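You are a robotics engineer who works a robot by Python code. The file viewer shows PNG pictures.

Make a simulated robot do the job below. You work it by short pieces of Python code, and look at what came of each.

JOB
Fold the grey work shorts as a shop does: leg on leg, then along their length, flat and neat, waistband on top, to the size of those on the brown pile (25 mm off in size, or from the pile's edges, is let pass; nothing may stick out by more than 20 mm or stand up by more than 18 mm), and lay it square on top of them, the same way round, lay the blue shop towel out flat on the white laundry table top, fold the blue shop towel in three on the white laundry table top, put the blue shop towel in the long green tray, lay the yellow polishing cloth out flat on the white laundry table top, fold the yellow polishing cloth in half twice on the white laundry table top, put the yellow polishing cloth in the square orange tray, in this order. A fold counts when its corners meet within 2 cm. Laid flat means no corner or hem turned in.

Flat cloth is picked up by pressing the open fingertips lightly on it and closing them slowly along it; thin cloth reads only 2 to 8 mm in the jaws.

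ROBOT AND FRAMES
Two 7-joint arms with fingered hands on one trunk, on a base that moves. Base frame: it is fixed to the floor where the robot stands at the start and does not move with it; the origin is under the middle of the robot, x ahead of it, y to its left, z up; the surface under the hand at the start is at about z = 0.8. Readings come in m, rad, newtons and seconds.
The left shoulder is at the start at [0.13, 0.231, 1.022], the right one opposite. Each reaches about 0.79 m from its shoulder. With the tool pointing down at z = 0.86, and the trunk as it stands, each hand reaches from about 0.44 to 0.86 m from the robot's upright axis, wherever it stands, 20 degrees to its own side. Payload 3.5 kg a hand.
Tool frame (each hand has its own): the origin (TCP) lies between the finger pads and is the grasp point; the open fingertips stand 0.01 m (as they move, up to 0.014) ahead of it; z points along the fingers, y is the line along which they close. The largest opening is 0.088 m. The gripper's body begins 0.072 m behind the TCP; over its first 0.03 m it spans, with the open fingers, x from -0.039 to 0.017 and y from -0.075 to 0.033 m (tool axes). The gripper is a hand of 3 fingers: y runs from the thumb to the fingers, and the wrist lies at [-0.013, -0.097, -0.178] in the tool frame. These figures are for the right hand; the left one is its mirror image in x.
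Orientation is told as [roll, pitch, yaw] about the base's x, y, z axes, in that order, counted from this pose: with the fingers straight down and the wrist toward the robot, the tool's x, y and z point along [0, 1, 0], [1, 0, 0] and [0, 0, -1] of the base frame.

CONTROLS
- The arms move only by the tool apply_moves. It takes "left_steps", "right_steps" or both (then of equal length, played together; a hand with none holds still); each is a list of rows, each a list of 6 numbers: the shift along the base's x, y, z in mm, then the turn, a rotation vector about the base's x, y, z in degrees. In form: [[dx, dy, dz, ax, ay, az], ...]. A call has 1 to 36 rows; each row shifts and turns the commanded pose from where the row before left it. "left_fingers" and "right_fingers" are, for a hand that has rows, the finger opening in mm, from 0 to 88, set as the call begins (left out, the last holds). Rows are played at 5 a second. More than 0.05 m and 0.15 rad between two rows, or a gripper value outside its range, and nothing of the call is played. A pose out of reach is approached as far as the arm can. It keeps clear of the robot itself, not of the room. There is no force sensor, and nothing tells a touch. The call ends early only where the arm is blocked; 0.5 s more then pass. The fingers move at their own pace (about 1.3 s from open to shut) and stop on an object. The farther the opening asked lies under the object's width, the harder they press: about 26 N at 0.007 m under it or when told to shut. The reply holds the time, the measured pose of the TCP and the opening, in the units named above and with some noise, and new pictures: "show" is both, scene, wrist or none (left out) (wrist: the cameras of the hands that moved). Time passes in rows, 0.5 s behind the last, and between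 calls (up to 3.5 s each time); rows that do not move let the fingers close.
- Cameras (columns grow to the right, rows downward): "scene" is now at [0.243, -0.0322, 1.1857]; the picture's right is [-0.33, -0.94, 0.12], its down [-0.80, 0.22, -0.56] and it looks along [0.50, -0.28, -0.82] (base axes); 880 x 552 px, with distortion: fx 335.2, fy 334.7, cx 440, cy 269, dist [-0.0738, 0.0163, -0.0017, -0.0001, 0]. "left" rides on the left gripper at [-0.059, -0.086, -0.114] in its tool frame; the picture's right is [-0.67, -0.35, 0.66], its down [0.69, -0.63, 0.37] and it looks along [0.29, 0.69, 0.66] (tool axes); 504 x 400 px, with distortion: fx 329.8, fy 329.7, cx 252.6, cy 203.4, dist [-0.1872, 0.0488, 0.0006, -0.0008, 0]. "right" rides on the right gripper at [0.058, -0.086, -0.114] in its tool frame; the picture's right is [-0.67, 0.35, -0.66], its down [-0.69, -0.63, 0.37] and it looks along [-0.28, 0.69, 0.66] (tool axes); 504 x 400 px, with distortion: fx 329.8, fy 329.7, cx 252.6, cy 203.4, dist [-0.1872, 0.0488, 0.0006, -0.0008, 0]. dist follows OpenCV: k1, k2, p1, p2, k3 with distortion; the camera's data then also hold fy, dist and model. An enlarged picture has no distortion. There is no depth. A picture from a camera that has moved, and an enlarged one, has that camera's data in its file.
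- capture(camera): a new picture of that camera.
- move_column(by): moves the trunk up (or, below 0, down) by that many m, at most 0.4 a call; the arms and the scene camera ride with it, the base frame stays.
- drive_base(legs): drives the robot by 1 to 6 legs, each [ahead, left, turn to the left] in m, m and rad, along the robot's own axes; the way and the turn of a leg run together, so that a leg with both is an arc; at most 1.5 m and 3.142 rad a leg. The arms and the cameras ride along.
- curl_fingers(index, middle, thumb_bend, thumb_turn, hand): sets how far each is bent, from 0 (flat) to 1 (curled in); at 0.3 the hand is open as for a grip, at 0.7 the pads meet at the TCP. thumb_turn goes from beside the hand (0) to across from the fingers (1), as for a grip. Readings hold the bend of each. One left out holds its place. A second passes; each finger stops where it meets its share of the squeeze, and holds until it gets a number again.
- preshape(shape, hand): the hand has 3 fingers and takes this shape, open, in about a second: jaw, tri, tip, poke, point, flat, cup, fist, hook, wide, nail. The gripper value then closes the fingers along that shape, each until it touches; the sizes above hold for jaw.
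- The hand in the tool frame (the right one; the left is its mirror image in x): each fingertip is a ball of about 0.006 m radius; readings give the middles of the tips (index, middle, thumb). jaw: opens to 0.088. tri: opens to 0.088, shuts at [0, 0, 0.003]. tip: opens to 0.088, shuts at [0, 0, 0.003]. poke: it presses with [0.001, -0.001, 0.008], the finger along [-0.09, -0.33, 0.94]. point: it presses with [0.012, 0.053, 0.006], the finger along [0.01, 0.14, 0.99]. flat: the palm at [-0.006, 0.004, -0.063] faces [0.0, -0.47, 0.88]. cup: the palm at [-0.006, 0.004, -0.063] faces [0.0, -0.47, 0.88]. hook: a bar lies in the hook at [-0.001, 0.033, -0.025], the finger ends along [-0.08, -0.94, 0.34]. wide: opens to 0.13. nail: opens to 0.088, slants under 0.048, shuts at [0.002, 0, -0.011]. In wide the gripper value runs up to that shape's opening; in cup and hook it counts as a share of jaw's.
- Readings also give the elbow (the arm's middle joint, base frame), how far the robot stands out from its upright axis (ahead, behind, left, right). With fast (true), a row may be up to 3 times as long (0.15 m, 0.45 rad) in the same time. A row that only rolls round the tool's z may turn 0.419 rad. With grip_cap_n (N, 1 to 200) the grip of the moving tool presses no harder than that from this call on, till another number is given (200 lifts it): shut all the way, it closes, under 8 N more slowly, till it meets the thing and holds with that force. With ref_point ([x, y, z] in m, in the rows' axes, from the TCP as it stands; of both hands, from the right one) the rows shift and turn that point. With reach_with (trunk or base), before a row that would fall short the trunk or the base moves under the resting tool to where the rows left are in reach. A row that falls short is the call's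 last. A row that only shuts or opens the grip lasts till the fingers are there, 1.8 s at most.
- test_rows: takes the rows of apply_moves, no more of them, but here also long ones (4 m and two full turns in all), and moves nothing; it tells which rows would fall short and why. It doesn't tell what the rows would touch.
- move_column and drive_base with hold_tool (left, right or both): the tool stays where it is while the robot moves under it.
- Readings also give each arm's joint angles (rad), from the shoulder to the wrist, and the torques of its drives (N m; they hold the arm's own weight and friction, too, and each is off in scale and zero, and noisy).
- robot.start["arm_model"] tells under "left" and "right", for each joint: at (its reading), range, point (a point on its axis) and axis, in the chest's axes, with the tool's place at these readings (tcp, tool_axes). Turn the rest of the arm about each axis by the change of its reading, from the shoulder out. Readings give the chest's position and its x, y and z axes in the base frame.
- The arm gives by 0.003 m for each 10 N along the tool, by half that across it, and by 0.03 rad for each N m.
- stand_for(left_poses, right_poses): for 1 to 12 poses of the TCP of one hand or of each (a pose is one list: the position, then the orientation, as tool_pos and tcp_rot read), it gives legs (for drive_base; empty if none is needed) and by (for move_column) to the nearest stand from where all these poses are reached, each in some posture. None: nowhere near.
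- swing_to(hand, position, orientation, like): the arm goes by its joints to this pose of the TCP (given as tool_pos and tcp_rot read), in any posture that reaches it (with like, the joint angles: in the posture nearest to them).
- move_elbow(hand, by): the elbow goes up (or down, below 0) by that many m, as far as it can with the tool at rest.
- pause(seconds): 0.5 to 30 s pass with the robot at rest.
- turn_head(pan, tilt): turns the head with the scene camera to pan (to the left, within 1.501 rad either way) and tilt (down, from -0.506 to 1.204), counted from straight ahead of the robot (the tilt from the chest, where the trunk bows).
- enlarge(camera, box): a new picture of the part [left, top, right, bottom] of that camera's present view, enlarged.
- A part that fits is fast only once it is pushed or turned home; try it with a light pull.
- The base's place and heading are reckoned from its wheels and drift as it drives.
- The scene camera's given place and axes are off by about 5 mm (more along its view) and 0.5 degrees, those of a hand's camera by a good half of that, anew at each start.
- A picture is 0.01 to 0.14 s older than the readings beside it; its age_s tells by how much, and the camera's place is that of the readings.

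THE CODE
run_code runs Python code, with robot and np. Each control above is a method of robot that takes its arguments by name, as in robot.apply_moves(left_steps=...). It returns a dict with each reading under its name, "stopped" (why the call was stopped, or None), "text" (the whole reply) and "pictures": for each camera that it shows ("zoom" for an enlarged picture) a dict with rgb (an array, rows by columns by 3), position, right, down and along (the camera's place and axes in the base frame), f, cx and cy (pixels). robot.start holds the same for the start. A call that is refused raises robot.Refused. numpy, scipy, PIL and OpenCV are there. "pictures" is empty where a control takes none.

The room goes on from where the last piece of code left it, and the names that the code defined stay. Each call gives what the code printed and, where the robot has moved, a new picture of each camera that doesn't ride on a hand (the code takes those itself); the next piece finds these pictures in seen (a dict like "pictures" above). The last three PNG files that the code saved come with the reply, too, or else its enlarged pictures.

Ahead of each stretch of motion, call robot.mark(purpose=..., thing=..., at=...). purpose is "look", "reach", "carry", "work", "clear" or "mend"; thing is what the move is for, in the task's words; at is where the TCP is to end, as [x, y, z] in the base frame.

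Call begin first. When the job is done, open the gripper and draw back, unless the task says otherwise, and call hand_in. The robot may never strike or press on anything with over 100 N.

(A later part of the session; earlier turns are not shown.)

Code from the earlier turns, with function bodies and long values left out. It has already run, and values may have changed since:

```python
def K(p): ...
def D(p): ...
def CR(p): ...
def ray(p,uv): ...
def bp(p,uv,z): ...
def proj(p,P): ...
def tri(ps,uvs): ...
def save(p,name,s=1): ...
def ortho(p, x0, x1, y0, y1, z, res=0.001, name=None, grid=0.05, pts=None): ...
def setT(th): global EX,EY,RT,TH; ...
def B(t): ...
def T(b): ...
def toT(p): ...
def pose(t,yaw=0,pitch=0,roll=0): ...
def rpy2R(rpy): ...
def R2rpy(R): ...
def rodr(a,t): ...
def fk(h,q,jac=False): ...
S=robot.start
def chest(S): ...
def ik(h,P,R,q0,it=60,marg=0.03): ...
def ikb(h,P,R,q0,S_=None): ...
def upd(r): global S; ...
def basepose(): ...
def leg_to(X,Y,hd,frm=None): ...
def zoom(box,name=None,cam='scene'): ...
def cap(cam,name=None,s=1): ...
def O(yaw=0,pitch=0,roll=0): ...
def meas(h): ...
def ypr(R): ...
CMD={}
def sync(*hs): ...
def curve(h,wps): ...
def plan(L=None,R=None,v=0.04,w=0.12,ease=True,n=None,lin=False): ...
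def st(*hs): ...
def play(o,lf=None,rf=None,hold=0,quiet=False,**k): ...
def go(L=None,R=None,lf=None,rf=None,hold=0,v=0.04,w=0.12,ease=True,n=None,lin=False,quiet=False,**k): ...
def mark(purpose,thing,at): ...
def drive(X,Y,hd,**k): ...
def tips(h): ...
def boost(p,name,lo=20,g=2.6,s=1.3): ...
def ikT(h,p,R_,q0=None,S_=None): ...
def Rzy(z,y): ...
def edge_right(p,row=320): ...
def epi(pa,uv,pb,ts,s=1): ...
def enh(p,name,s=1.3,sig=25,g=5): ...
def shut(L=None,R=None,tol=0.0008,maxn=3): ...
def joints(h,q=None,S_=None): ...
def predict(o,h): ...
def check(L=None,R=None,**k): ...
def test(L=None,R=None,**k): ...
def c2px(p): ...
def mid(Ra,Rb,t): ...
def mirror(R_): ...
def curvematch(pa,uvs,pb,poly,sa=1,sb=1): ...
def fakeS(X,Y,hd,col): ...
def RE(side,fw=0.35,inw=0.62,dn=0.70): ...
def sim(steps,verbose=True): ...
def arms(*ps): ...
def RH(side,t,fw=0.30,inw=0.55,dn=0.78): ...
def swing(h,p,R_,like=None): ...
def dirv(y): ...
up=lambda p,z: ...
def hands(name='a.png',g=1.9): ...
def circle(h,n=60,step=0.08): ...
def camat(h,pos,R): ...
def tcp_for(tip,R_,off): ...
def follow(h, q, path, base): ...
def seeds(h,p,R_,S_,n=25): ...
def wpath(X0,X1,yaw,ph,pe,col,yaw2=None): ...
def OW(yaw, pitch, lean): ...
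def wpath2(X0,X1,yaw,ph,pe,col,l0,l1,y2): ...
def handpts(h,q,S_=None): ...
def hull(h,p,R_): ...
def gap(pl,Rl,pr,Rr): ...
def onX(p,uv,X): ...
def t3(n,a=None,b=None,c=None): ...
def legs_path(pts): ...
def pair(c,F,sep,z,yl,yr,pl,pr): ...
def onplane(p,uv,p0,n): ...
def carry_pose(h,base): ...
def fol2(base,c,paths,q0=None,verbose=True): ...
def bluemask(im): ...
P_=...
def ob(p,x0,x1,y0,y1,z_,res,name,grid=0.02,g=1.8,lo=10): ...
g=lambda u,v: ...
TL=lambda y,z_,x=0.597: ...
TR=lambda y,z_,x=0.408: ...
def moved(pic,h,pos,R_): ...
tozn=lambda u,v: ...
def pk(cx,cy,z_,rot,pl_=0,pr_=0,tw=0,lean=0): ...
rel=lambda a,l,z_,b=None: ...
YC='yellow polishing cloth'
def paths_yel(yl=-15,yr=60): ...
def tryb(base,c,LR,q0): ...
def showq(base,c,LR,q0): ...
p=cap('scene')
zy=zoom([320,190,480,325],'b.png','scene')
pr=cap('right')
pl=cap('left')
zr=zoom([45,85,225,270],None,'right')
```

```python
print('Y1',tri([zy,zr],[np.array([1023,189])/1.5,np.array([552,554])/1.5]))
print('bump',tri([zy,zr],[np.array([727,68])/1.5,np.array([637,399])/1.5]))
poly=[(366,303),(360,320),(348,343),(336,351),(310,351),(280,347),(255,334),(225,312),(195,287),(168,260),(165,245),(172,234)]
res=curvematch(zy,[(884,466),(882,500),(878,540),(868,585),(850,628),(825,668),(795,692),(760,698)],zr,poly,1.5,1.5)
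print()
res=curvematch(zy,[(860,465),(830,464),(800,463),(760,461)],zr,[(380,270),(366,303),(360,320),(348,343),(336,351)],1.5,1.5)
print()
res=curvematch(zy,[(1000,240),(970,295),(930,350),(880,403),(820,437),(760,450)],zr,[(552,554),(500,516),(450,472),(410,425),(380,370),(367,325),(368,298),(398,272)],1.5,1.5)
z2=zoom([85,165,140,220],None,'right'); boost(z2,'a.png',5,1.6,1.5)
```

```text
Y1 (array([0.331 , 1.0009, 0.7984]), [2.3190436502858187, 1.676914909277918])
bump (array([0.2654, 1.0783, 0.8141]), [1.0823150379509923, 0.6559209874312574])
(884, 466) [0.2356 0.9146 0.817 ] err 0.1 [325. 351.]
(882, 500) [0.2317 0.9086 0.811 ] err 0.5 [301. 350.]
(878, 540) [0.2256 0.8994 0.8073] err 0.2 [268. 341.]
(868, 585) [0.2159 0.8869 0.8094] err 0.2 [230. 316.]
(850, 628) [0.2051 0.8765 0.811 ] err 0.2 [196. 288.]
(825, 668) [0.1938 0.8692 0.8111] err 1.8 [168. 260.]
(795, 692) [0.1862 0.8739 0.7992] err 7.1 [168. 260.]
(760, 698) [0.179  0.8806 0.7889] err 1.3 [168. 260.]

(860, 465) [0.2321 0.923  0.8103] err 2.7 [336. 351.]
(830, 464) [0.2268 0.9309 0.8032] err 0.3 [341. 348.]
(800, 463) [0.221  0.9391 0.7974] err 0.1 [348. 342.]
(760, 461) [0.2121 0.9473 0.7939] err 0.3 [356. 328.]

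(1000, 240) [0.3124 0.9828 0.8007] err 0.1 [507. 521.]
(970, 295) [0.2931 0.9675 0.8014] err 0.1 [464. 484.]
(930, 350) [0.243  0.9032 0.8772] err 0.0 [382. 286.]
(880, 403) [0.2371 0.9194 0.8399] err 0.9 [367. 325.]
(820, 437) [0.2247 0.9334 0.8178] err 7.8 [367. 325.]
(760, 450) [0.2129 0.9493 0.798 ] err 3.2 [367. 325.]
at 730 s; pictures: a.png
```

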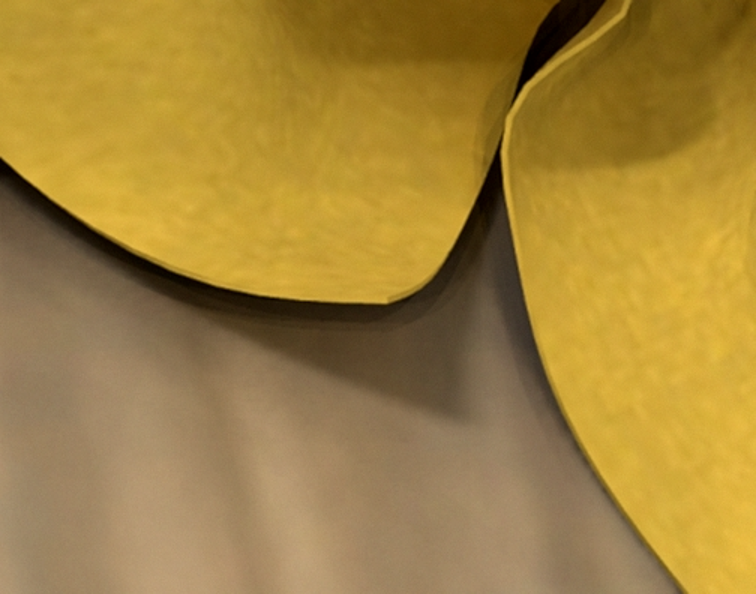

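```python
bA=basepose(); col=0.068
gR=(P_(0.2255,0.9115,0.8145),O(48,15,0)); gL=(P_(0.306,0.996,0.8075),O(-20,0,0))
print('gap',gap(*gL,*gR), gap(gL[0],O(-30,0,0),*gR), gap(gL[0],O(-20,-8,0),*gR))
hR=(P_(0.245,0.885,0.96),O(52,8,0))
for nm,ps in (('hover',hR),('grasp',gR)):
    sd=seeds('right',*ps,S,40)
    for q_ in sd: print(nm,q_.round(2),'elbow',joints('right',q_)[3].round(2))
qs=np.array(S['right_joint angles'])
qt,ok=ikT('right',*hR,np.array([1.6,0.6,-1.2,2.0,1.5,-2.0,2.4])); print(qt.round(2),ok)
```

```text
gap 0.019111686875205453 0.03170333423964856 0.028006791967467123
hover [ 2.05  0.76 -1.52  1.92 -2.31  1.73 -1.87] elbow [0.44 0.66 1.21]
hover [ 1.48  0.51 -0.83  1.91  2.83  2.77 -2.83] elbow [0.43 0.68 1.03]
hover [ 2.38  0.71 -1.91  1.92 -1.96  1.31 -1.67] elbow [0.4  0.64 1.28]
hover [ 2.8   0.41 -2.44  1.9   2.17 -0.66  1.86] elbow [0.27 0.62 1.35]
hover [ 1.71  0.67 -1.11  1.92 -2.8   2.24 -2.26] elbow [0.45 0.67 1.11]
hover [ 2.35  0.72 -1.88  1.92  1.91 -1.34  2.22] elbow [0.4  0.64 1.27]
hover [ 1.48  0.52 -0.84  1.91  2.11 -2.76  2.73] elbow [0.43 0.68 1.04]
hover [ 1.71  0.67 -1.12  1.92  1.94 -2.23  2.49] elbow [0.45 0.67 1.11]
hover [ 2.07  0.76 -1.55  1.92  1.89 -1.7   2.32] elbow [0.44 0.66 1.21]
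hover [ 2.87  0.31 -2.54  1.9  -1.07  0.54 -1.73] elbow [0.24 0.62 1.35]
grasp [ 2.3   0.31 -2.27  1.66  1.89 -0.82  2.16] elbow [0.31 0.71 1.23]
grasp [ 1.53  0.5  -1.3   1.67  1.6  -1.91  2.34] elbow [0.42 0.68 1.03]
grasp [ 2.44  0.15 -2.47  1.65 -1.33  0.56 -1.44] elbow [0.26 0.71 1.25]
grasp [ 1.99  0.49 -1.87  1.67 -2.14  1.3  -1.58] elbow [0.39 0.71 1.16]
grasp [ 1.89  0.52 -1.75  1.67  1.69 -1.42  2.3 ] elbow [0.4  0.7  1.14]
grasp [ 1.48  0.49 -1.25  1.67 -2.83  1.96 -2.09] elbow [0.42 0.68 1.02]
[ 1.77  0.7  -1.19  1.92  1.92 -2.14  2.45] True
at 730 s; pictures: none, as the robot has not moved
```

```python
def fkT(h,q,S_=None):
    cp,cR=chest(S_ or S); r=fk(h,q,True); return T(cp+cR@r[0]), RT.T@cR@r[1]
print(fkT('right',qs)[0],meas('right')[0])
qt,ok=ikT('right',*hR,np.array([1.9,0.72,-1.35,1.92,1.9,-1.9,2.38])); print(qt.round(2),ok)
for t in np.linspace(0,1,11):
    q_=qs+(qt-qs)*t; pp,RR=fkT('right',q_); hh=hull('right',pp,RR)
    print(round(t,1),pp.round(3),'maxY %.3f minz %.3f'%(hh[:,1].max(),hh[:,2].min()),'el',joints('right',q_)[3].round(2))
```

```text
[0.3892 0.8237 1.0345] [0.3901 0.8274 1.0309]
[ 1.91  0.74 -1.36  1.92  1.9  -1.92  2.39] True
0.0 [0.389 0.824 1.034] maxY 0.883 minz 1.026 el [0.55 0.48 1.07]
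0.1 [0.315 0.846 1.076] maxY 0.895 minz 1.052 el [0.55 0.5  1.07]
0.2 [0.259 0.862 1.131] maxY 0.907 minz 1.092 el [0.54 0.52 1.08]
0.3 [0.228 0.883 1.183] maxY 0.927 minz 1.134 el [0.54 0.55 1.08]
0.4 [0.218 0.914 1.216] maxY 0.960 minz 1.131 el [0.53 0.57 1.09]
0.5 [0.218 0.953 1.218] maxY 1.000 minz 1.125 el [0.52 0.59 1.1 ]
0.6 [0.22  0.987 1.184] maxY 1.031 minz 1.124 el [0.51 0.6  1.11]
0.7 [0.22  1.001 1.125] maxY 1.042 minz 1.090 el [0.5  0.62 1.13]
0.8 [0.221 0.986 1.055] maxY 1.034 minz 1.033 el [0.48 0.64 1.14]
0.9 [0.229 0.943 0.995] maxY 0.997 minz 0.985 el [0.47 0.65 1.15]
1.0 [0.245 0.885 0.96 ] maxY 0.949 minz 0.953 el [0.45 0.66 1.17]
at 730 s; pictures: none, as the robot has not moved
```

```python
mark('reach',YC,gR[0])
swing('right',*hR,like=qt)
gL=(P_(0.3065,0.998,0.8075),O(-25,0,0))
L=[(P_(0.20,1.015,0.95),O(-5,-6,0)),(gL[0]+[0,0,0.04],gL[1])]
R=[(P_(0.238,0.90,0.91),O(50,12,0)),(gR[0]+[0.002,0.002,0.04],gR[1])]
print(check(L,R))
o=plan(L,R); print([round(gap(a,b.as_matrix(),c,d.as_matrix()),3) for a,b,c,d in zip(o['left'][1],o['left'][2],o['right'][1],o['right'][2])])
```

```text
right at [0.2451 0.886  0.9579] ypr [52.1  7.7  0.2] err [ 0.1  1.  -2.1] w 0.0454 q [ 1.95  0.76 -1.4   1.94  1.9  -1.88  2.39]
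elbow [0.4517 0.6567 1.1785]
left model ok True min elbow [-0.04   0.938  1.041] min wrist z 0.981 q_end [ 1.54  0.48 -1.15  0.96  2.2  -1.27 -0.52]
right model ok True min elbow [0.425 0.692 1.102] min wrist z 1.0 q_end [ 1.75  0.56 -1.45  1.69  1.74 -1.76  2.33]
10 rows: every row is in reach
True
[np.float64(0.14), np.float64(0.129), np.float64(0.108), np.float64(0.088), np.float64(0.069), np.float64(0.046), np.float64(0.026), np.float64(0.028), np.float64(0.024), np.float64(0.034), np.float64(0.026)]
at 734 s; pictures: scene
```

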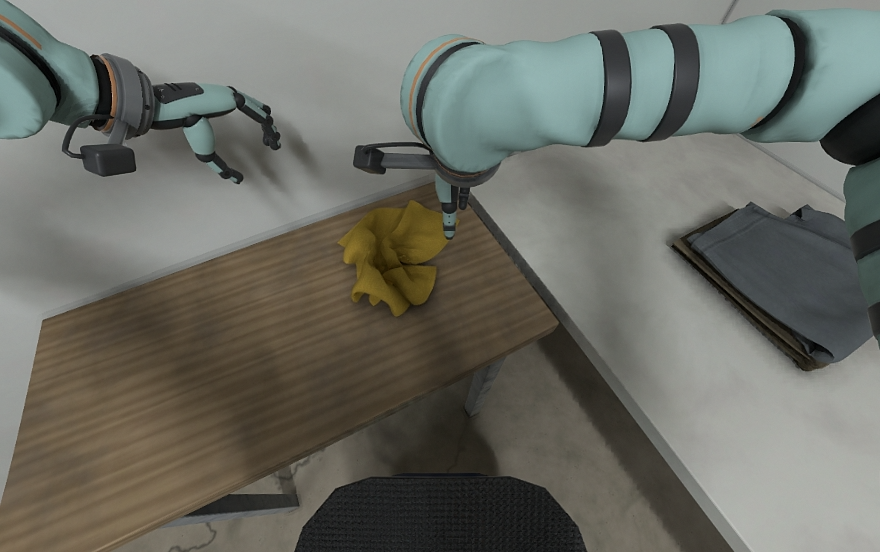

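```python
pr1=cap('right'); uv=proj(pr1,np.array([0.235,0.915,0.82])); print(uv)
zr1=zoom([uv[0]-60,uv[1]-50,uv[0]+60,uv[1]+50],None,'right')
go(L,R,lf=48,rf=34)
a,b=hands('a.png',1.5); boost(zr1,'b.png',5,1.6,1.5)
pl=cap('left');pr=cap('right'); boost({'rgb':np.hstack([pl['rgb'],pr['rgb']])},'c.png',5,1.5,1.5)
print(tips('left').round(4),tips('right').round(4))
```

```text
[129.3682 250.7761]
left at [0.3055 0.9977 0.8447] ypr [-25.1  -0.1  -0.2] err [-1.  -0.3 -2.8] w 0.0469 q [ 1.52  0.49 -1.12  1.    2.17 -1.28 -0.49]
right at [0.2282 0.9136 0.8538] ypr [48.1 14.9  0.1] err [ 0.7  0.1 -0.7] w 0.0324 q [ 1.76  0.57 -1.47  1.71  1.74 -1.75  2.34]
[[0.3287 0.9809 0.8411]
 [0.3369 0.9934 0.8415]
 [0.2782 1.011  0.8428]] [[0.2384 0.9337 0.8447]
 [0.2485 0.9237 0.8437]
 [0.2128 0.8964 0.8566]]
at 737 s; pictures: scene, a.png, b.png, c.png
```

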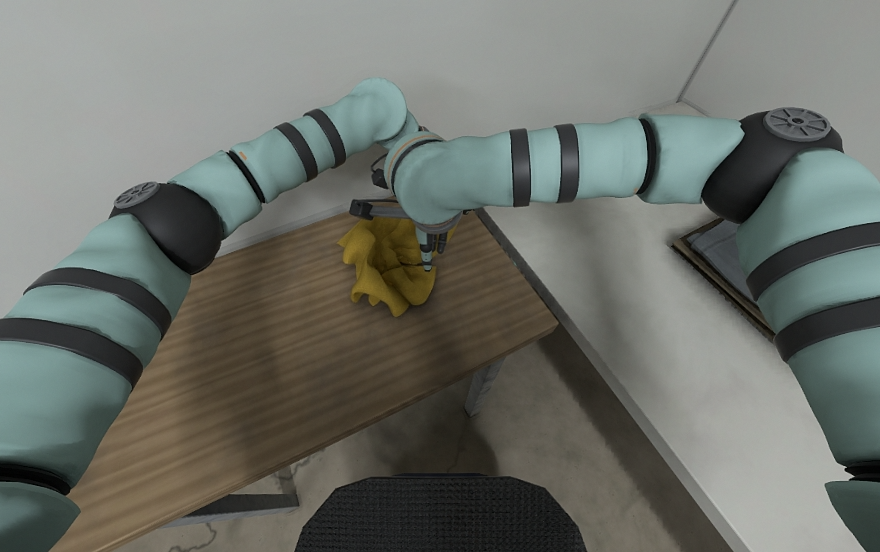

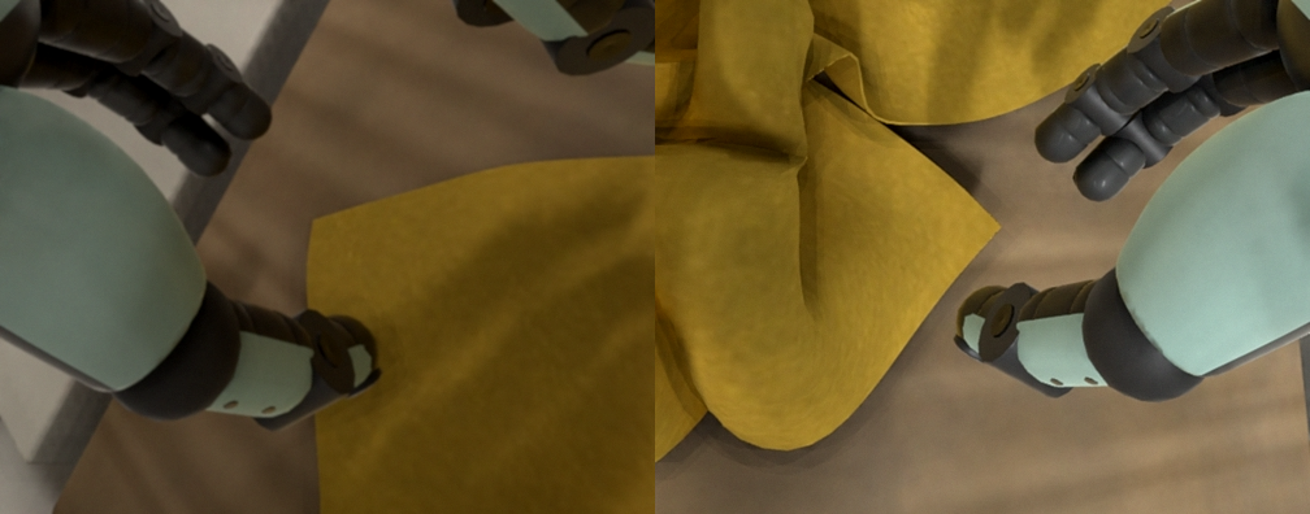

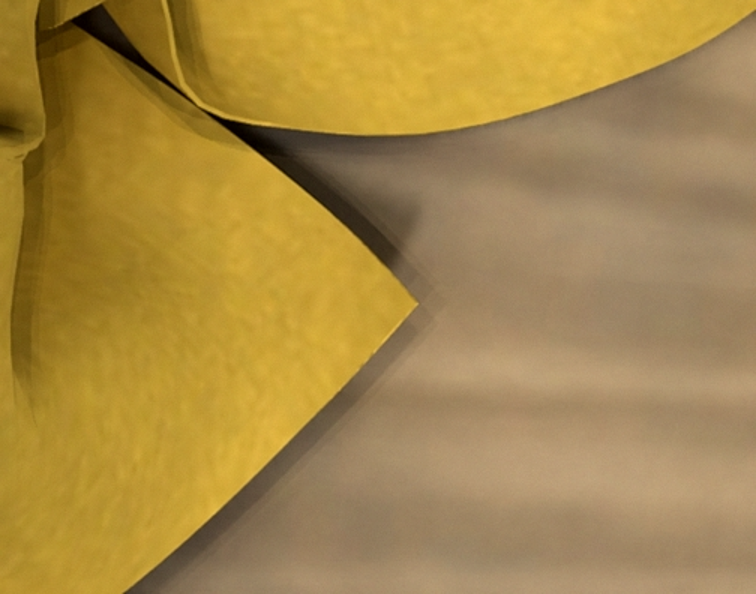

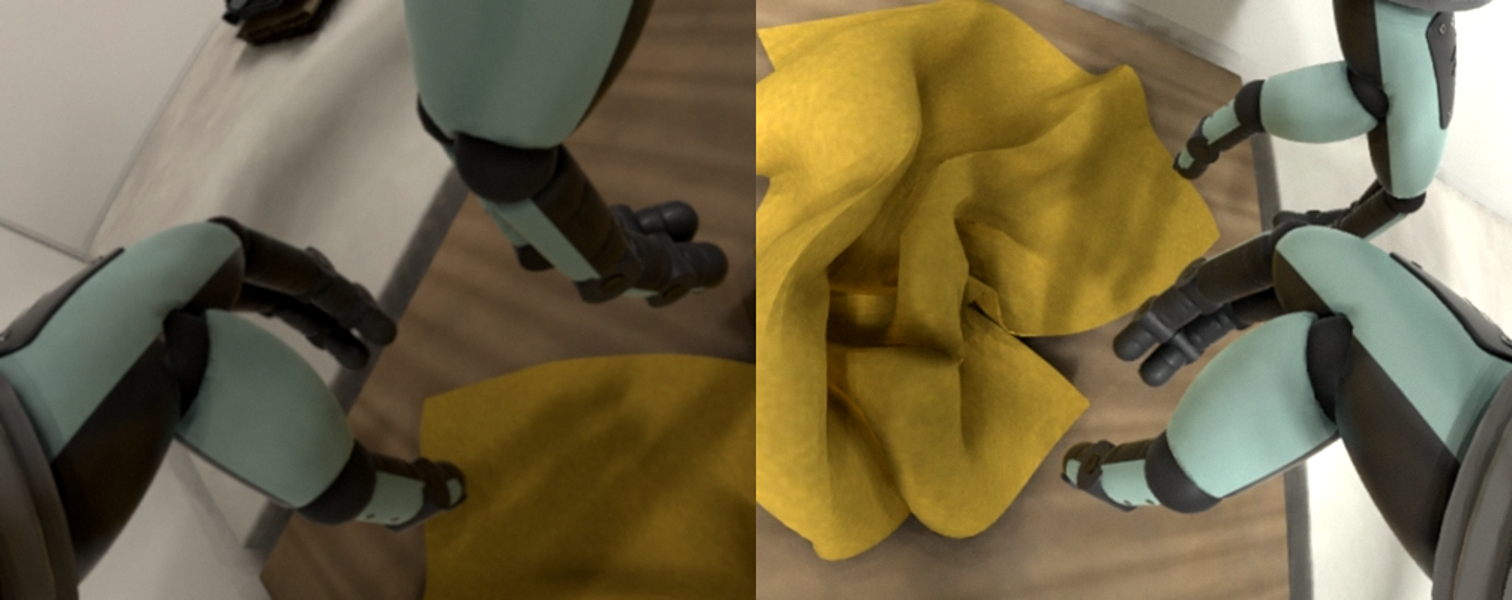

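```python
uvL=np.array([313,220])/1.3; uvR=np.array([1000-655.2,228])/1.3
print('Y1 left cam',bp(a,uvL,0.802).round(4),'right cam',bp(pr,np.array([1218-756,238])/1.5,0.802).round(4))
print(tri([a,pr],[uvL,np.array([1218-756,238])/1.5]))
print('Y3',tri([b,zr1],[uvR,np.array([418,304])/1.5]))
print('Y3',tri([b,zr1,zr,zy],[uvR,np.array([418,304])/1.5,np.array([326,352])/1.5,np.array([884,466])/1.5]))
print('Y3',tri([b,zr],[uvR,np.array([326,352])/1.5]))
for u in [(400,196),(480,168),(308,280),(317,450)]: print(u,bp(a,np.array(u)/1.3,0.802).round(4))
for u in [(960,187),(920,150),(885,124)]: print(u,bp(b,np.array([u[0]-655.2,u[1]])/1.3,0.81).round(4),bp(b,np.array([u[0]-655.2,u[1]])/1.3,0.803).round(4))
print([proj(b,t)*1.3+[655.2,0] for t in tips('right')],[proj(a,t)*1.3 for t in tips('left')])
```

```text
Y1 left cam [0.3307 0.9996 0.802 ] right cam [0.3268 0.9919 0.802 ]
(array([0.3501, 1.0023, 0.7781]), [0.1790438871779095, 0.07813624938625686])
Y3 (array([0.2366, 0.9117, 0.819 ]), [5.169694042662766, 8.098207039672126])
Y3 (array([0.2363, 0.9125, 0.8193]), [6.838909058050881, 7.038383611325775, 2.366478372521699, 3.890556544847586])
Y3 (array([0.2365, 0.9119, 0.819 ]), [5.228136582322373, 3.1057457986141532])
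(400, 196) [0.3097 0.983  0.802 ]
(480, 168) [0.2937 0.9686 0.802 ]
(308, 280) [0.3232 1.0135 0.802 ]
(317, 450) [0.2987 1.0446 0.802 ]
(960, 187) [0.2293 0.9215 0.81  ] [0.2326 0.9219 0.803 ]
(920, 150) [0.2189 0.9311 0.81  ] [0.2217 0.9319 0.803 ]
(885, 124) [0.2101 0.9376 0.81  ] [0.2125 0.9386 0.803 ]
[array([1059.0547,  119.8669]), array([1096.3384,  163.6218]), array([991.1284, 308.7689])] [array([255.3862, 111.4796]), array([209.7499, 146.6952]), array([345.2254, 346.9698])]
at 737 s; pictures: none, as the robot has not moved
```

```python
gL=(P_(0.308,0.9995,0.8095),O(-25,0,0)); gR=(P_(0.2275,0.9105,0.8165),O(46,13,0))
mark('reach',YC,gL[0])
go([gL],[gR],n=4)
a,b=hands('a.png',1.5)
print(tips('left').round(4),tips('right').round(4))
```

```text
left at [0.3058 1.0007 0.8114] ypr [-25.1   0.1  -0.2] err [-2.2  1.2  1.9] w 0.0471 q [ 1.49  0.44 -1.14  0.91  2.16 -1.23 -0.58]
right at [0.2289 0.9108 0.8158] ypr [45.9 12.9  0.1] err [ 1.4  0.3 -0.7] w 0.0324 q [ 1.69  0.54 -1.5   1.71  1.63 -1.74  2.41]
[[0.329  0.9839 0.8078]
 [0.3372 0.9964 0.8081]
 [0.278  1.0144 0.8092]] [[0.2397 0.929  0.8072]
 [0.2498 0.9203 0.8065]
 [0.2128 0.894  0.8179]]
at 739 s; pictures: scene, a.png
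```

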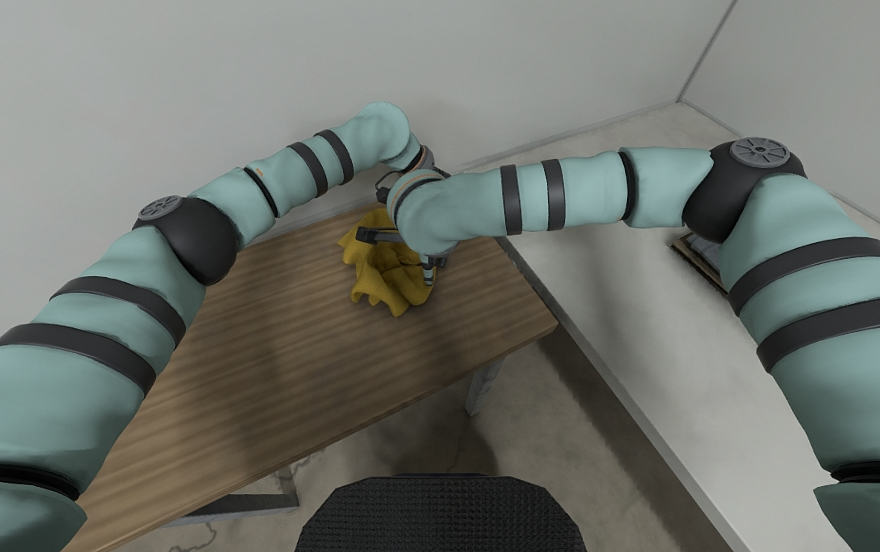

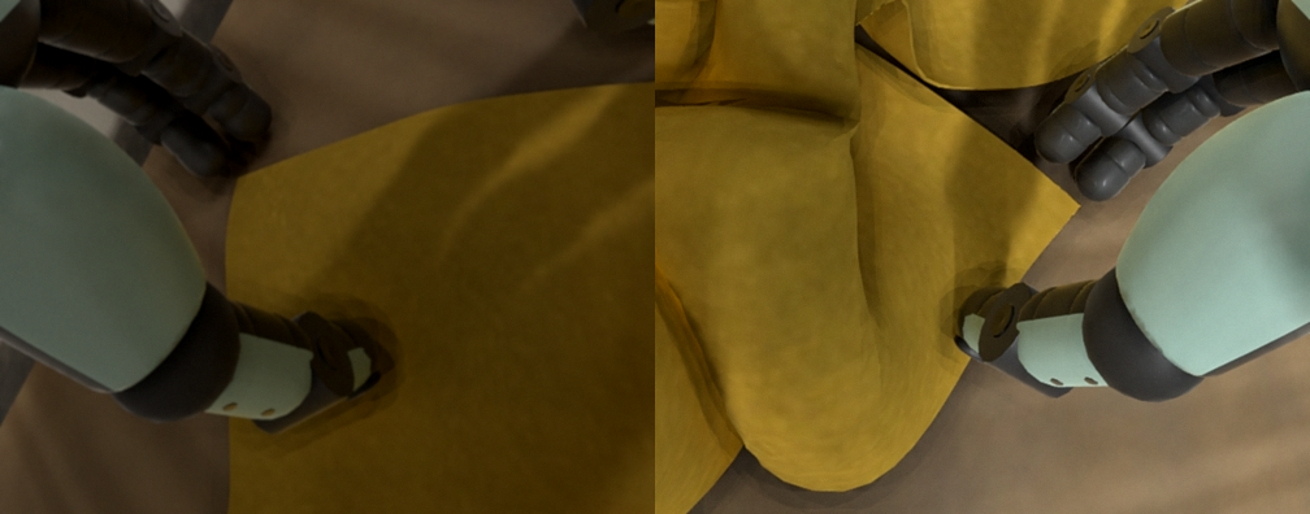

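```python
go([(P_(0.3095,0.9995,0.8063),O(-25,0,0))],[(P_(0.2258,0.9095,0.8135),O(44,11,0))],rf=14,n=3,hold=1)
a,b=hands('a.png',1.5)
print(tips('left').round(4),tips('right').round(4))
```

```text
left at [0.311  1.0003 0.8089] ypr [-25.1  -0.1  -0.1] err [1.5 0.8 2.6] w 0.0483 q [ 1.49  0.43 -1.13  0.88  2.16 -1.24 -0.59]
right at [0.2257 0.9082 0.813 ] ypr [44.2 11.2  0.1] err [-0.1 -1.3 -0.5] w 0.0153 q [ 1.7   0.52 -1.52  1.72  1.61 -1.77  2.49]
[[0.337  0.9828 0.8056]
 [0.3406 0.9965 0.8056]
 [0.2813 1.0145 0.8073]] [[0.2304 0.9195 0.8073]
 [0.2406 0.9101 0.8069]
 [0.2161 0.8996 0.8137]]
at 740 s; pictures: scene, a.png
```

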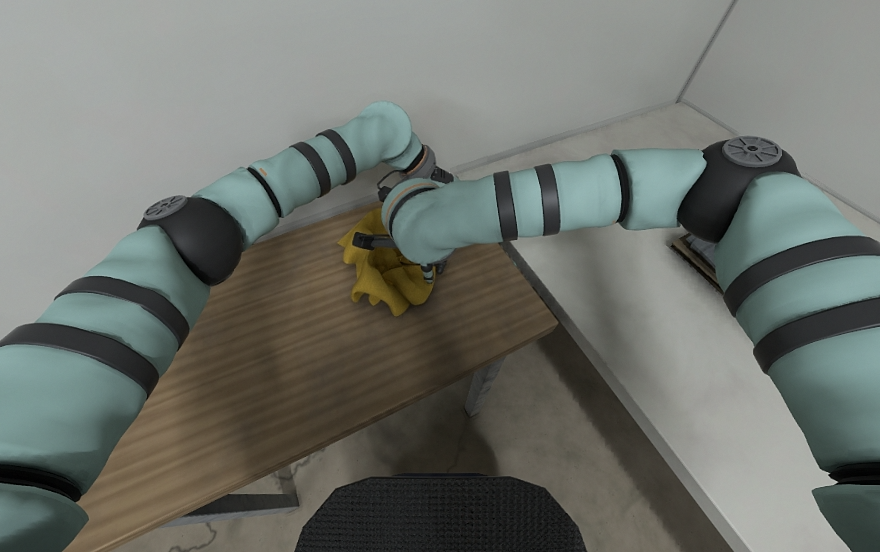

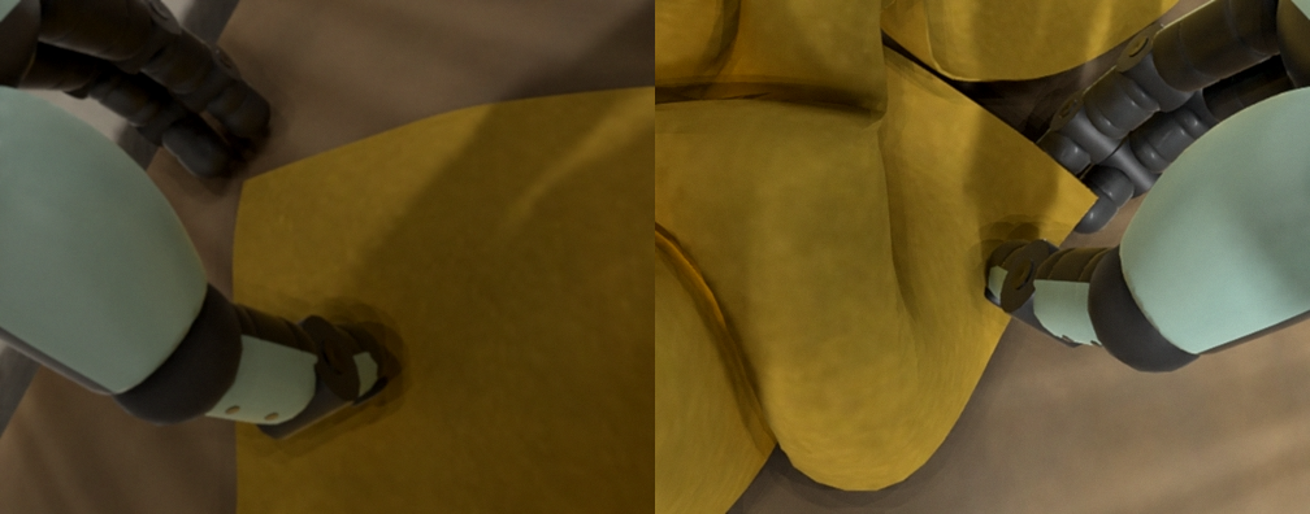

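```python
go([CMD['left']],[(P_(0.2245,0.9085,0.8112),O(43,8,0))],lf=0,rf=0,n=3,hold=2,quiet=True)
shut(L=1,R=1)
a,b=hands('a.png',1.7)
print(tips('left').round(4),tips('right').round(4))
```

```text
left at [0.3102 1.0018 0.8083] ypr [-25.    0.2  -0.1] err [0.7 2.3 2. ] w 0.0 q [ 1.49  0.43 -1.13  0.88  2.16 -1.24 -0.59]
right at [0.223  0.9076 0.8108] ypr [43.1  8.3  0. ] err [-1.5 -0.9 -0.4] w 0.0001 q [ 1.72  0.5  -1.55  1.74  1.59 -1.8   2.57]
[[[-0.0055, -0.0054, 0.0015], [0.01, -0.0048, 0.0015], [-0.0002, -0.015, 0.001]], [[0.0046, -0.009, -0.0003], [-0.0084, -0.0079, 0.0007], [-0.0011, 0.0124, -0.0041]]]
[[0.303  0.9991 0.8068]
 [0.3101 1.0129 0.8068]
 [0.2965 1.008  0.8073]] [[0.2134 0.9049 0.8124]
 [0.2229 0.8961 0.8112]
 [0.2331 0.9156 0.8131]]
at 743 s; pictures: scene, a.png
```

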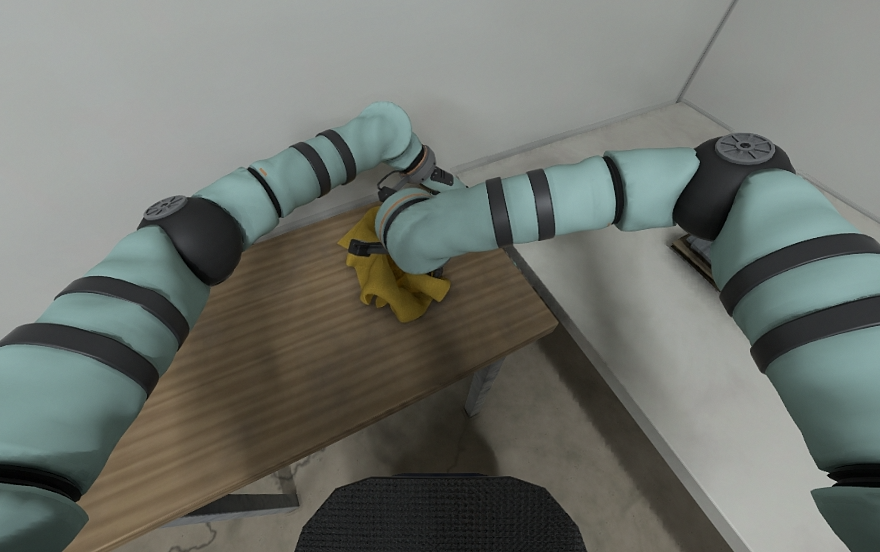

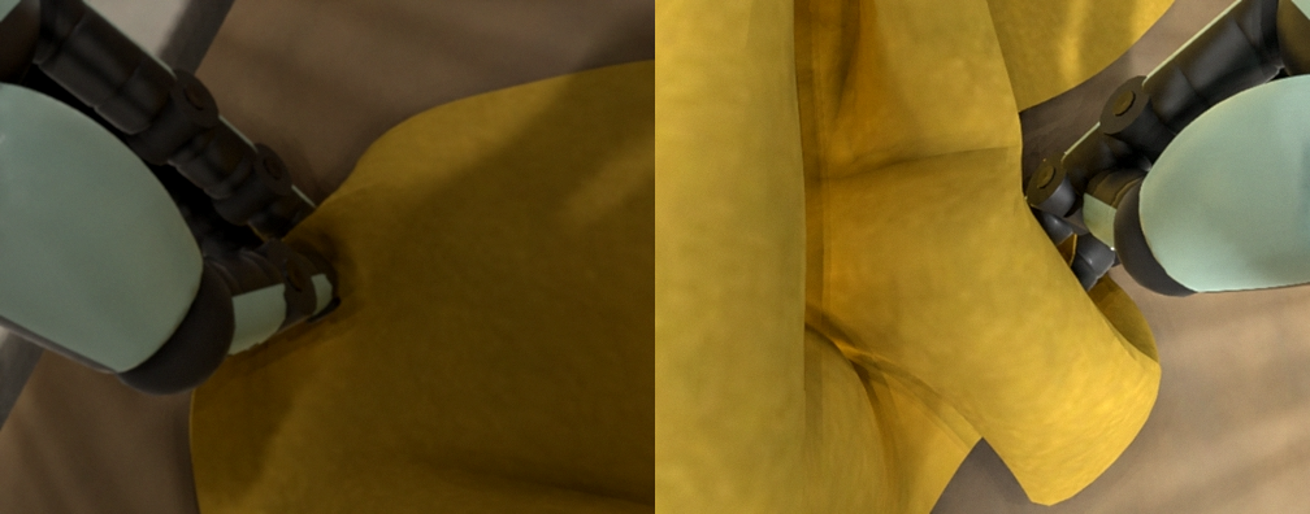

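```python
pl=cap('left');pr=cap('right'); boost({'rgb':np.hstack([pl['rgb'],pr['rgb']])},'c.png',5,1.6,1.5)
z3=zoom([385,235,475,330],None,'scene'); boost(z3,'a.png',5,1.8,1.4)
z4=zoom([205,215,300,310],None,'right'); boost(z4,'b.png',0,2.4,1.6)
print({k:S[k] for k in S if 'right' in k})
```

```text
{'right_tool_pos': [0.9036, 0.2387, 0.8108], 'right_tcp_rot': [0.0, 0.144, -0.32], 'right_width': 0.0001, 'right_shape': 'jaw', 'right_bend': [0.75, 0.75, 0.74, 1.0], 'right_fingertips': [[0.0046, -0.009, -0.0003], [-0.0084, -0.0079, 0.0007], [-0.0011, 0.0124, -0.0041]], 'right_joint angles': [1.717, 0.501, -1.553, 1.737, 1.593, -1.798, 2.573], 'right_joint torques': [13.98, 4.52, 6.44, -0.49, -0.28, -0.22, 0.07], 'right_elbow': [0.8103, -0.0255, 1.0831], "right joints allow a turn about the tool's z of": [0.873, -2.967]}
at 743 s; pictures: c.png, a.png, b.png
```

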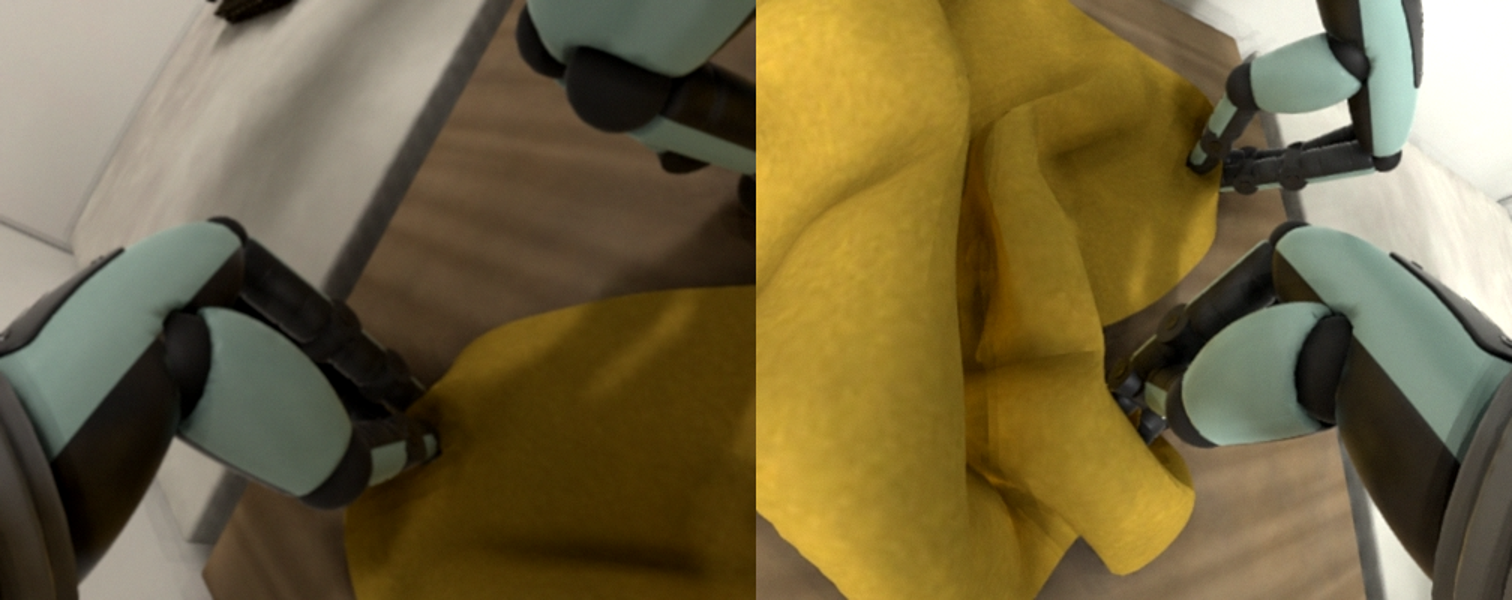

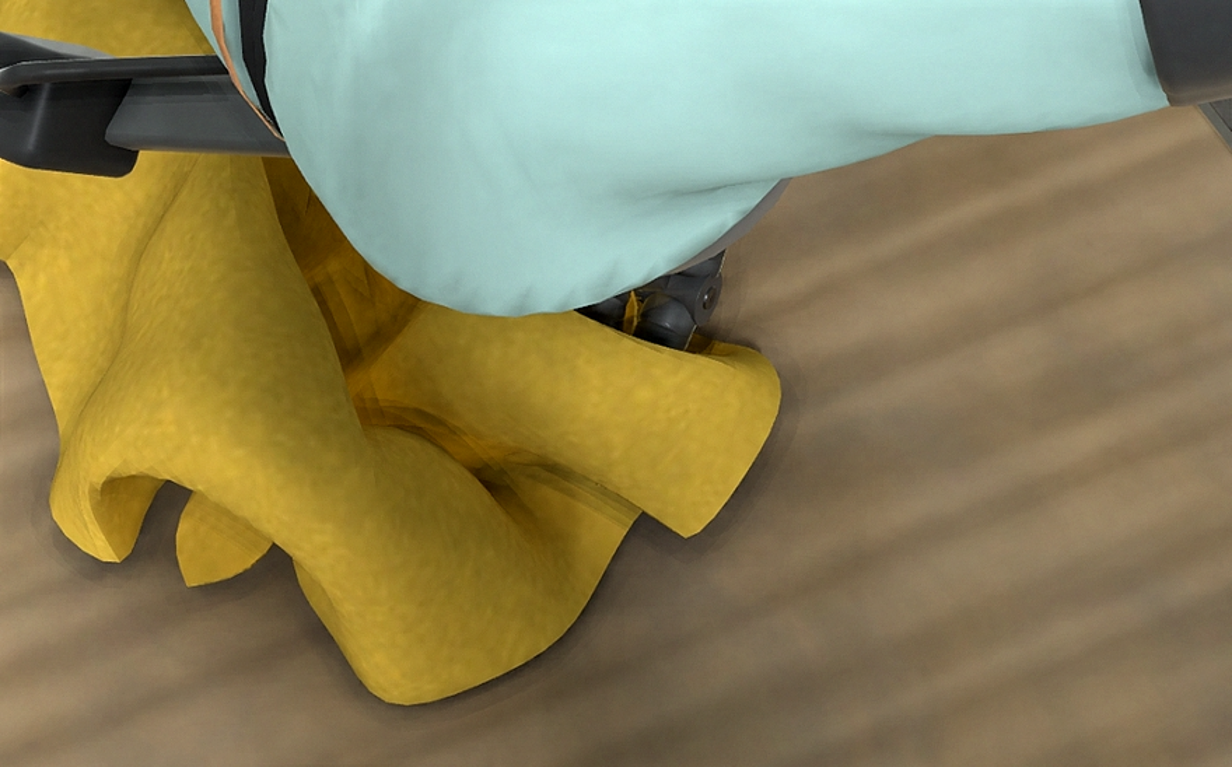

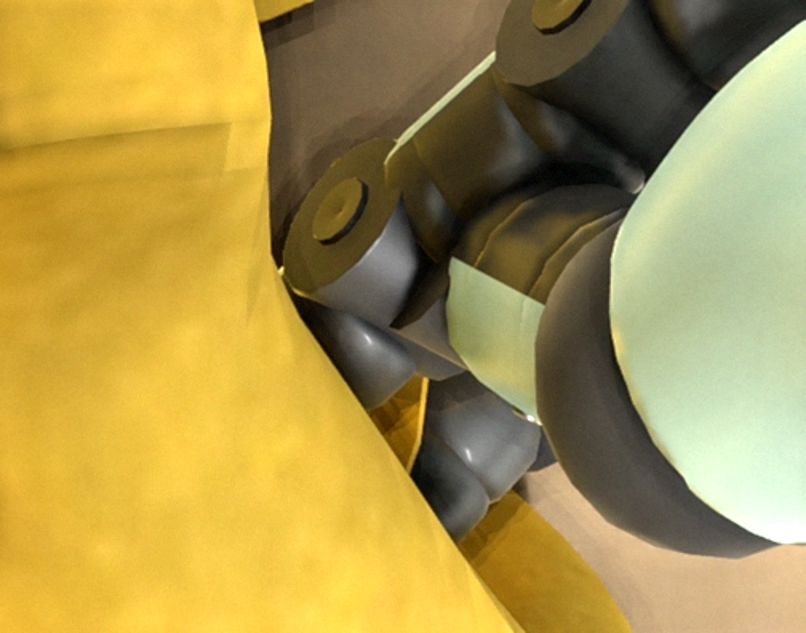

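```python
mark('carry',YC,P_(0.72,0.94,0.83))
L=[(P_(0.305,1.012,0.862),O(-18,-5,0))]; R=[(P_(0.243,0.897,0.865),O(44,2,0))]
print(gap(*L[0],*R[0]))
go(L,R,n=5)
a,b=hands('a.png',1.7)
pl=cap('left');pr=cap('right'); boost({'rgb':np.hstack([pl['rgb'],pr['rgb']])},'c.png',5,1.6,1.5)
z3=zoom([340,190,480,330],None,'scene'); boost(z3,'b.png',5,1.8,1.2)
print(S['left_fingertips'],S['right_fingertips'])
```

```text
0.05645134130158752
left at [0.3055 1.0125 0.8604] ypr [-18.1  -5.2   0. ] err [ 0.5  0.5 -1.6] w 0.0 q [ 1.5   0.56 -1.09  1.07  2.13 -1.16 -0.44]
right at [0.2437 0.8988 0.8644] ypr [44.   1.9 -0.1] err [ 0.7  1.8 -0.6] w 0.0001 q [ 1.84  0.6  -1.56  1.9   1.65 -1.89  2.67]
[[-0.0055, -0.0054, 0.0015], [0.01, -0.0048, 0.0015], [-0.0002, -0.015, 0.001]] [[0.0046, -0.009, -0.0003], [-0.0084, -0.0079, 0.0007], [-0.0011, 0.0124, -0.0041]]
at 745 s; pictures: scene, a.png, c.png, b.png
```

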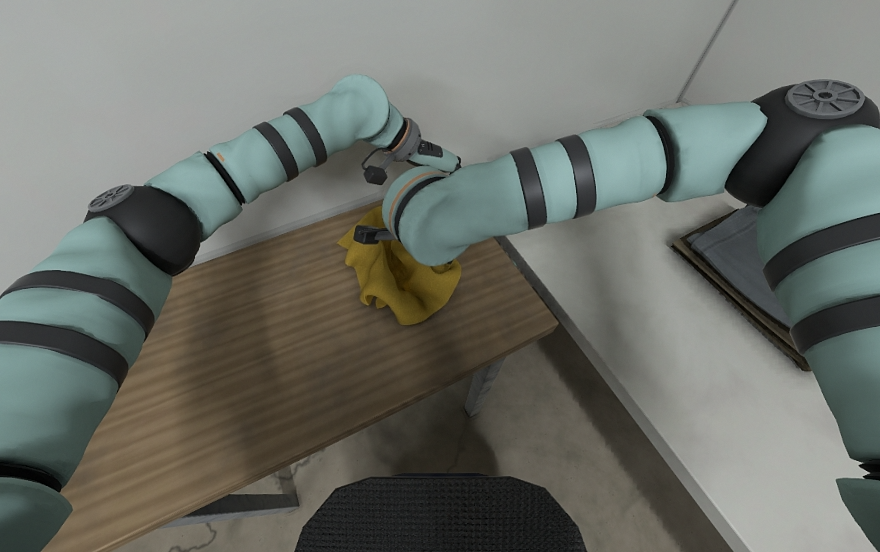

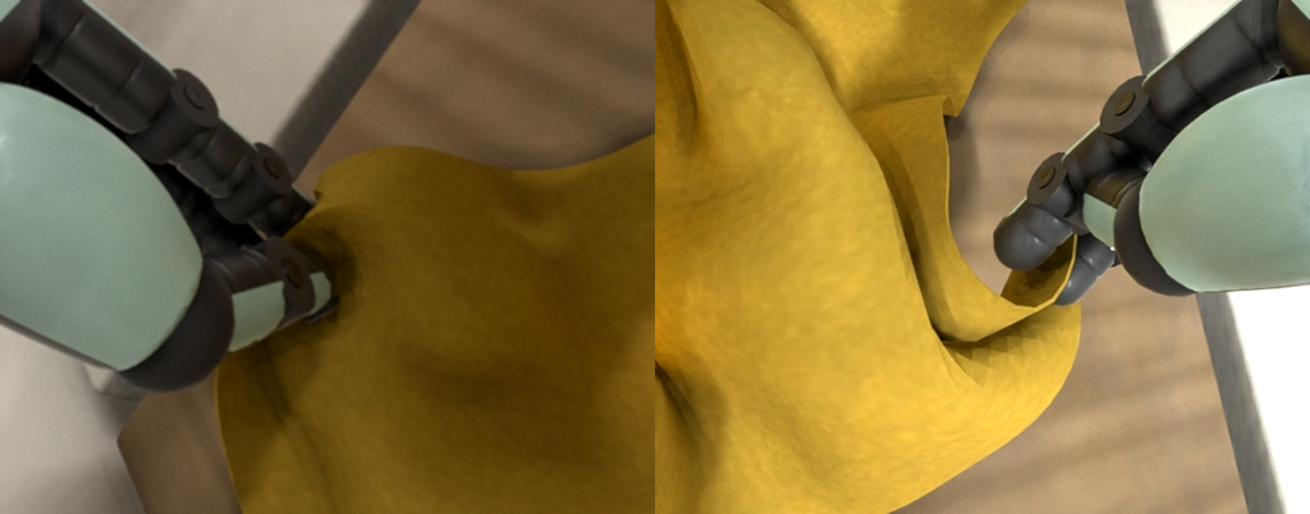

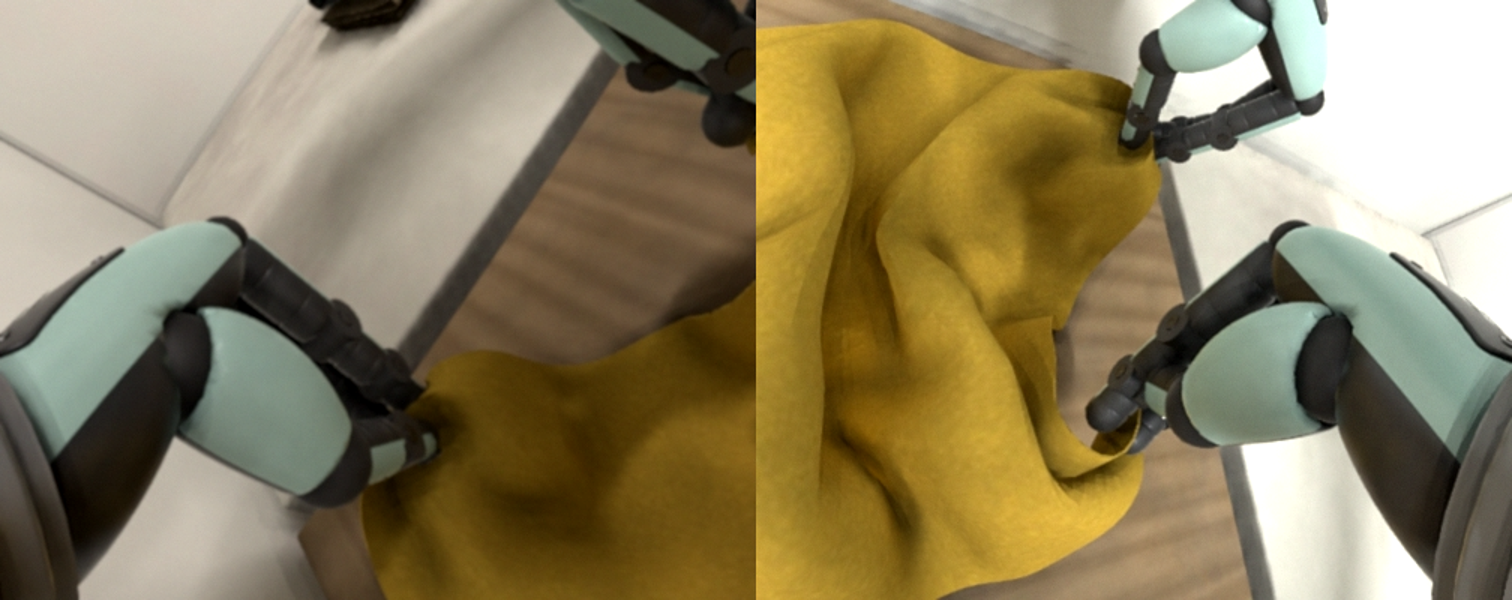

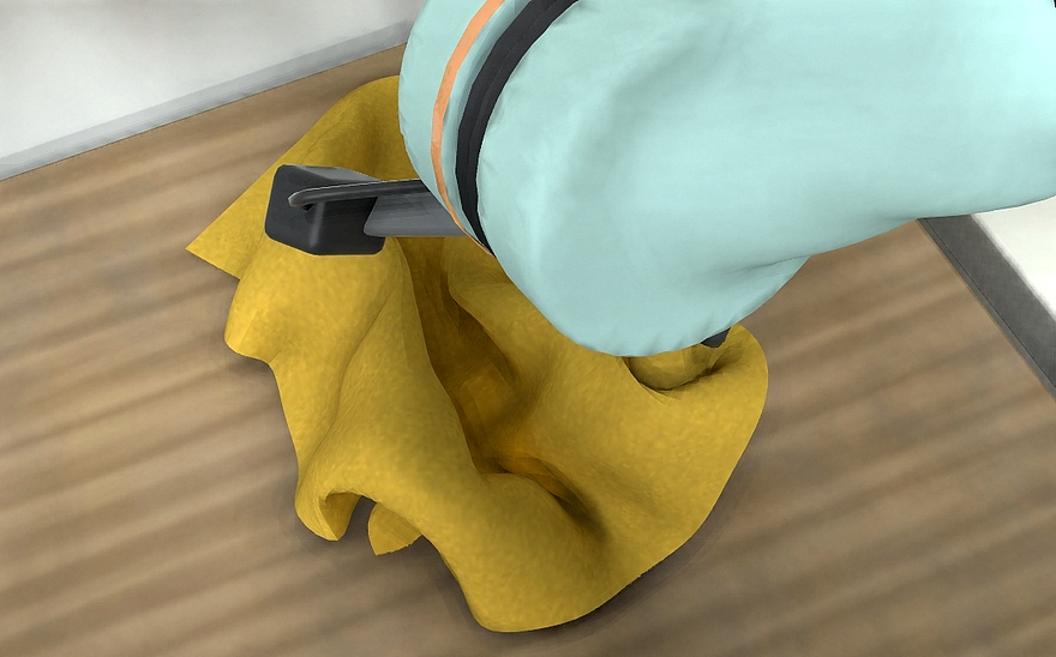

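```python
L=[(P_(0.285,1.035,0.97),O(10,-12,0)),(P_(0.265,1.04,1.125),O(42,-20,0))]
R=[(P_(0.315,0.872,0.97),O(45,0,0)),(P_(0.392,0.862,1.125),O(45,-8,0))]
ok=check(L,R,v=0.028)
o=plan(L,R,v=0.028); print([round(float(gap(a,b.as_matrix(),c,d.as_matrix())),3) for a,b,c,d in zip(o['left'][1],o['left'][2],o['right'][1],o['right'][2])])
if ok: go(L,R,v=0.028)
```

```text
left model ok True min elbow [-0.062  0.946  1.036] min wrist z 0.99 q_end [ 2.03  0.96 -1.3   1.65  1.5  -1.23  1.33]
right model ok True min elbow [0.427 0.689 1.126] min wrist z 1.001 q_end [ 2.14  1.17 -1.32  1.94  1.99 -2.02  2.17]
12 rows: every row is in reach
[0.056, 0.064, 0.062, 0.061, 0.062, 0.062, 0.063, 0.063, 0.062, 0.062, 0.062, 0.061, 0.06]
left at [0.2633 1.0393 1.1258] ypr [ 42.1 -19.9   0.2] err [-1.7 -0.7  0.8] w 0.0 q [ 2.05  0.97 -1.33  1.66  1.51 -1.23  1.34]
right at [0.3909 0.8636 1.1247] ypr [45.1 -7.7  0.1] err [-1.1  1.6 -0.3] w 0.0001 q [ 2.16  1.17 -1.33  1.95  2.   -2.02  2.17]
at 748 s; pictures: scene
```

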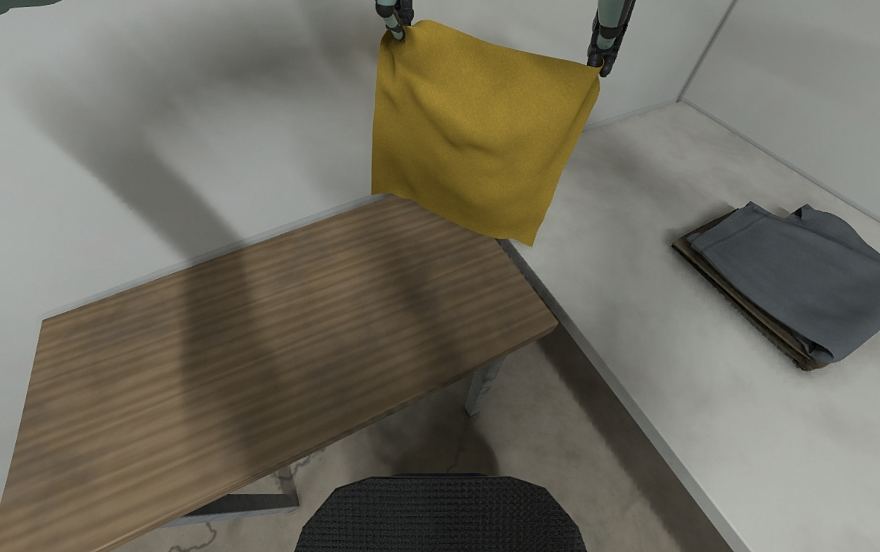

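```python
p=cap('scene'); zh=zoom([340,0,660,260],None,'scene'); boost(zh,'b.png',5,1.5,1.5)
pl=cap('left');pr=cap('right'); boost({'rgb':np.hstack([pl['rgb'],pr['rgb']])},'c.png',5,1.4,1.5)
a,b=hands('a.png',1.6)
print(tips('left').round(3),tips('right').round(3), zh['rgb'].shape)
```

```text
[[0.264 1.033 1.124]
 [0.254 1.044 1.123]
 [0.254 1.031 1.12 ]] [[0.381 0.86  1.124]
 [0.391 0.852 1.123]
 [0.4   0.871 1.13 ]] (548, 880, 3)
at 750 s; pictures: b.png, c.png, a.png
```

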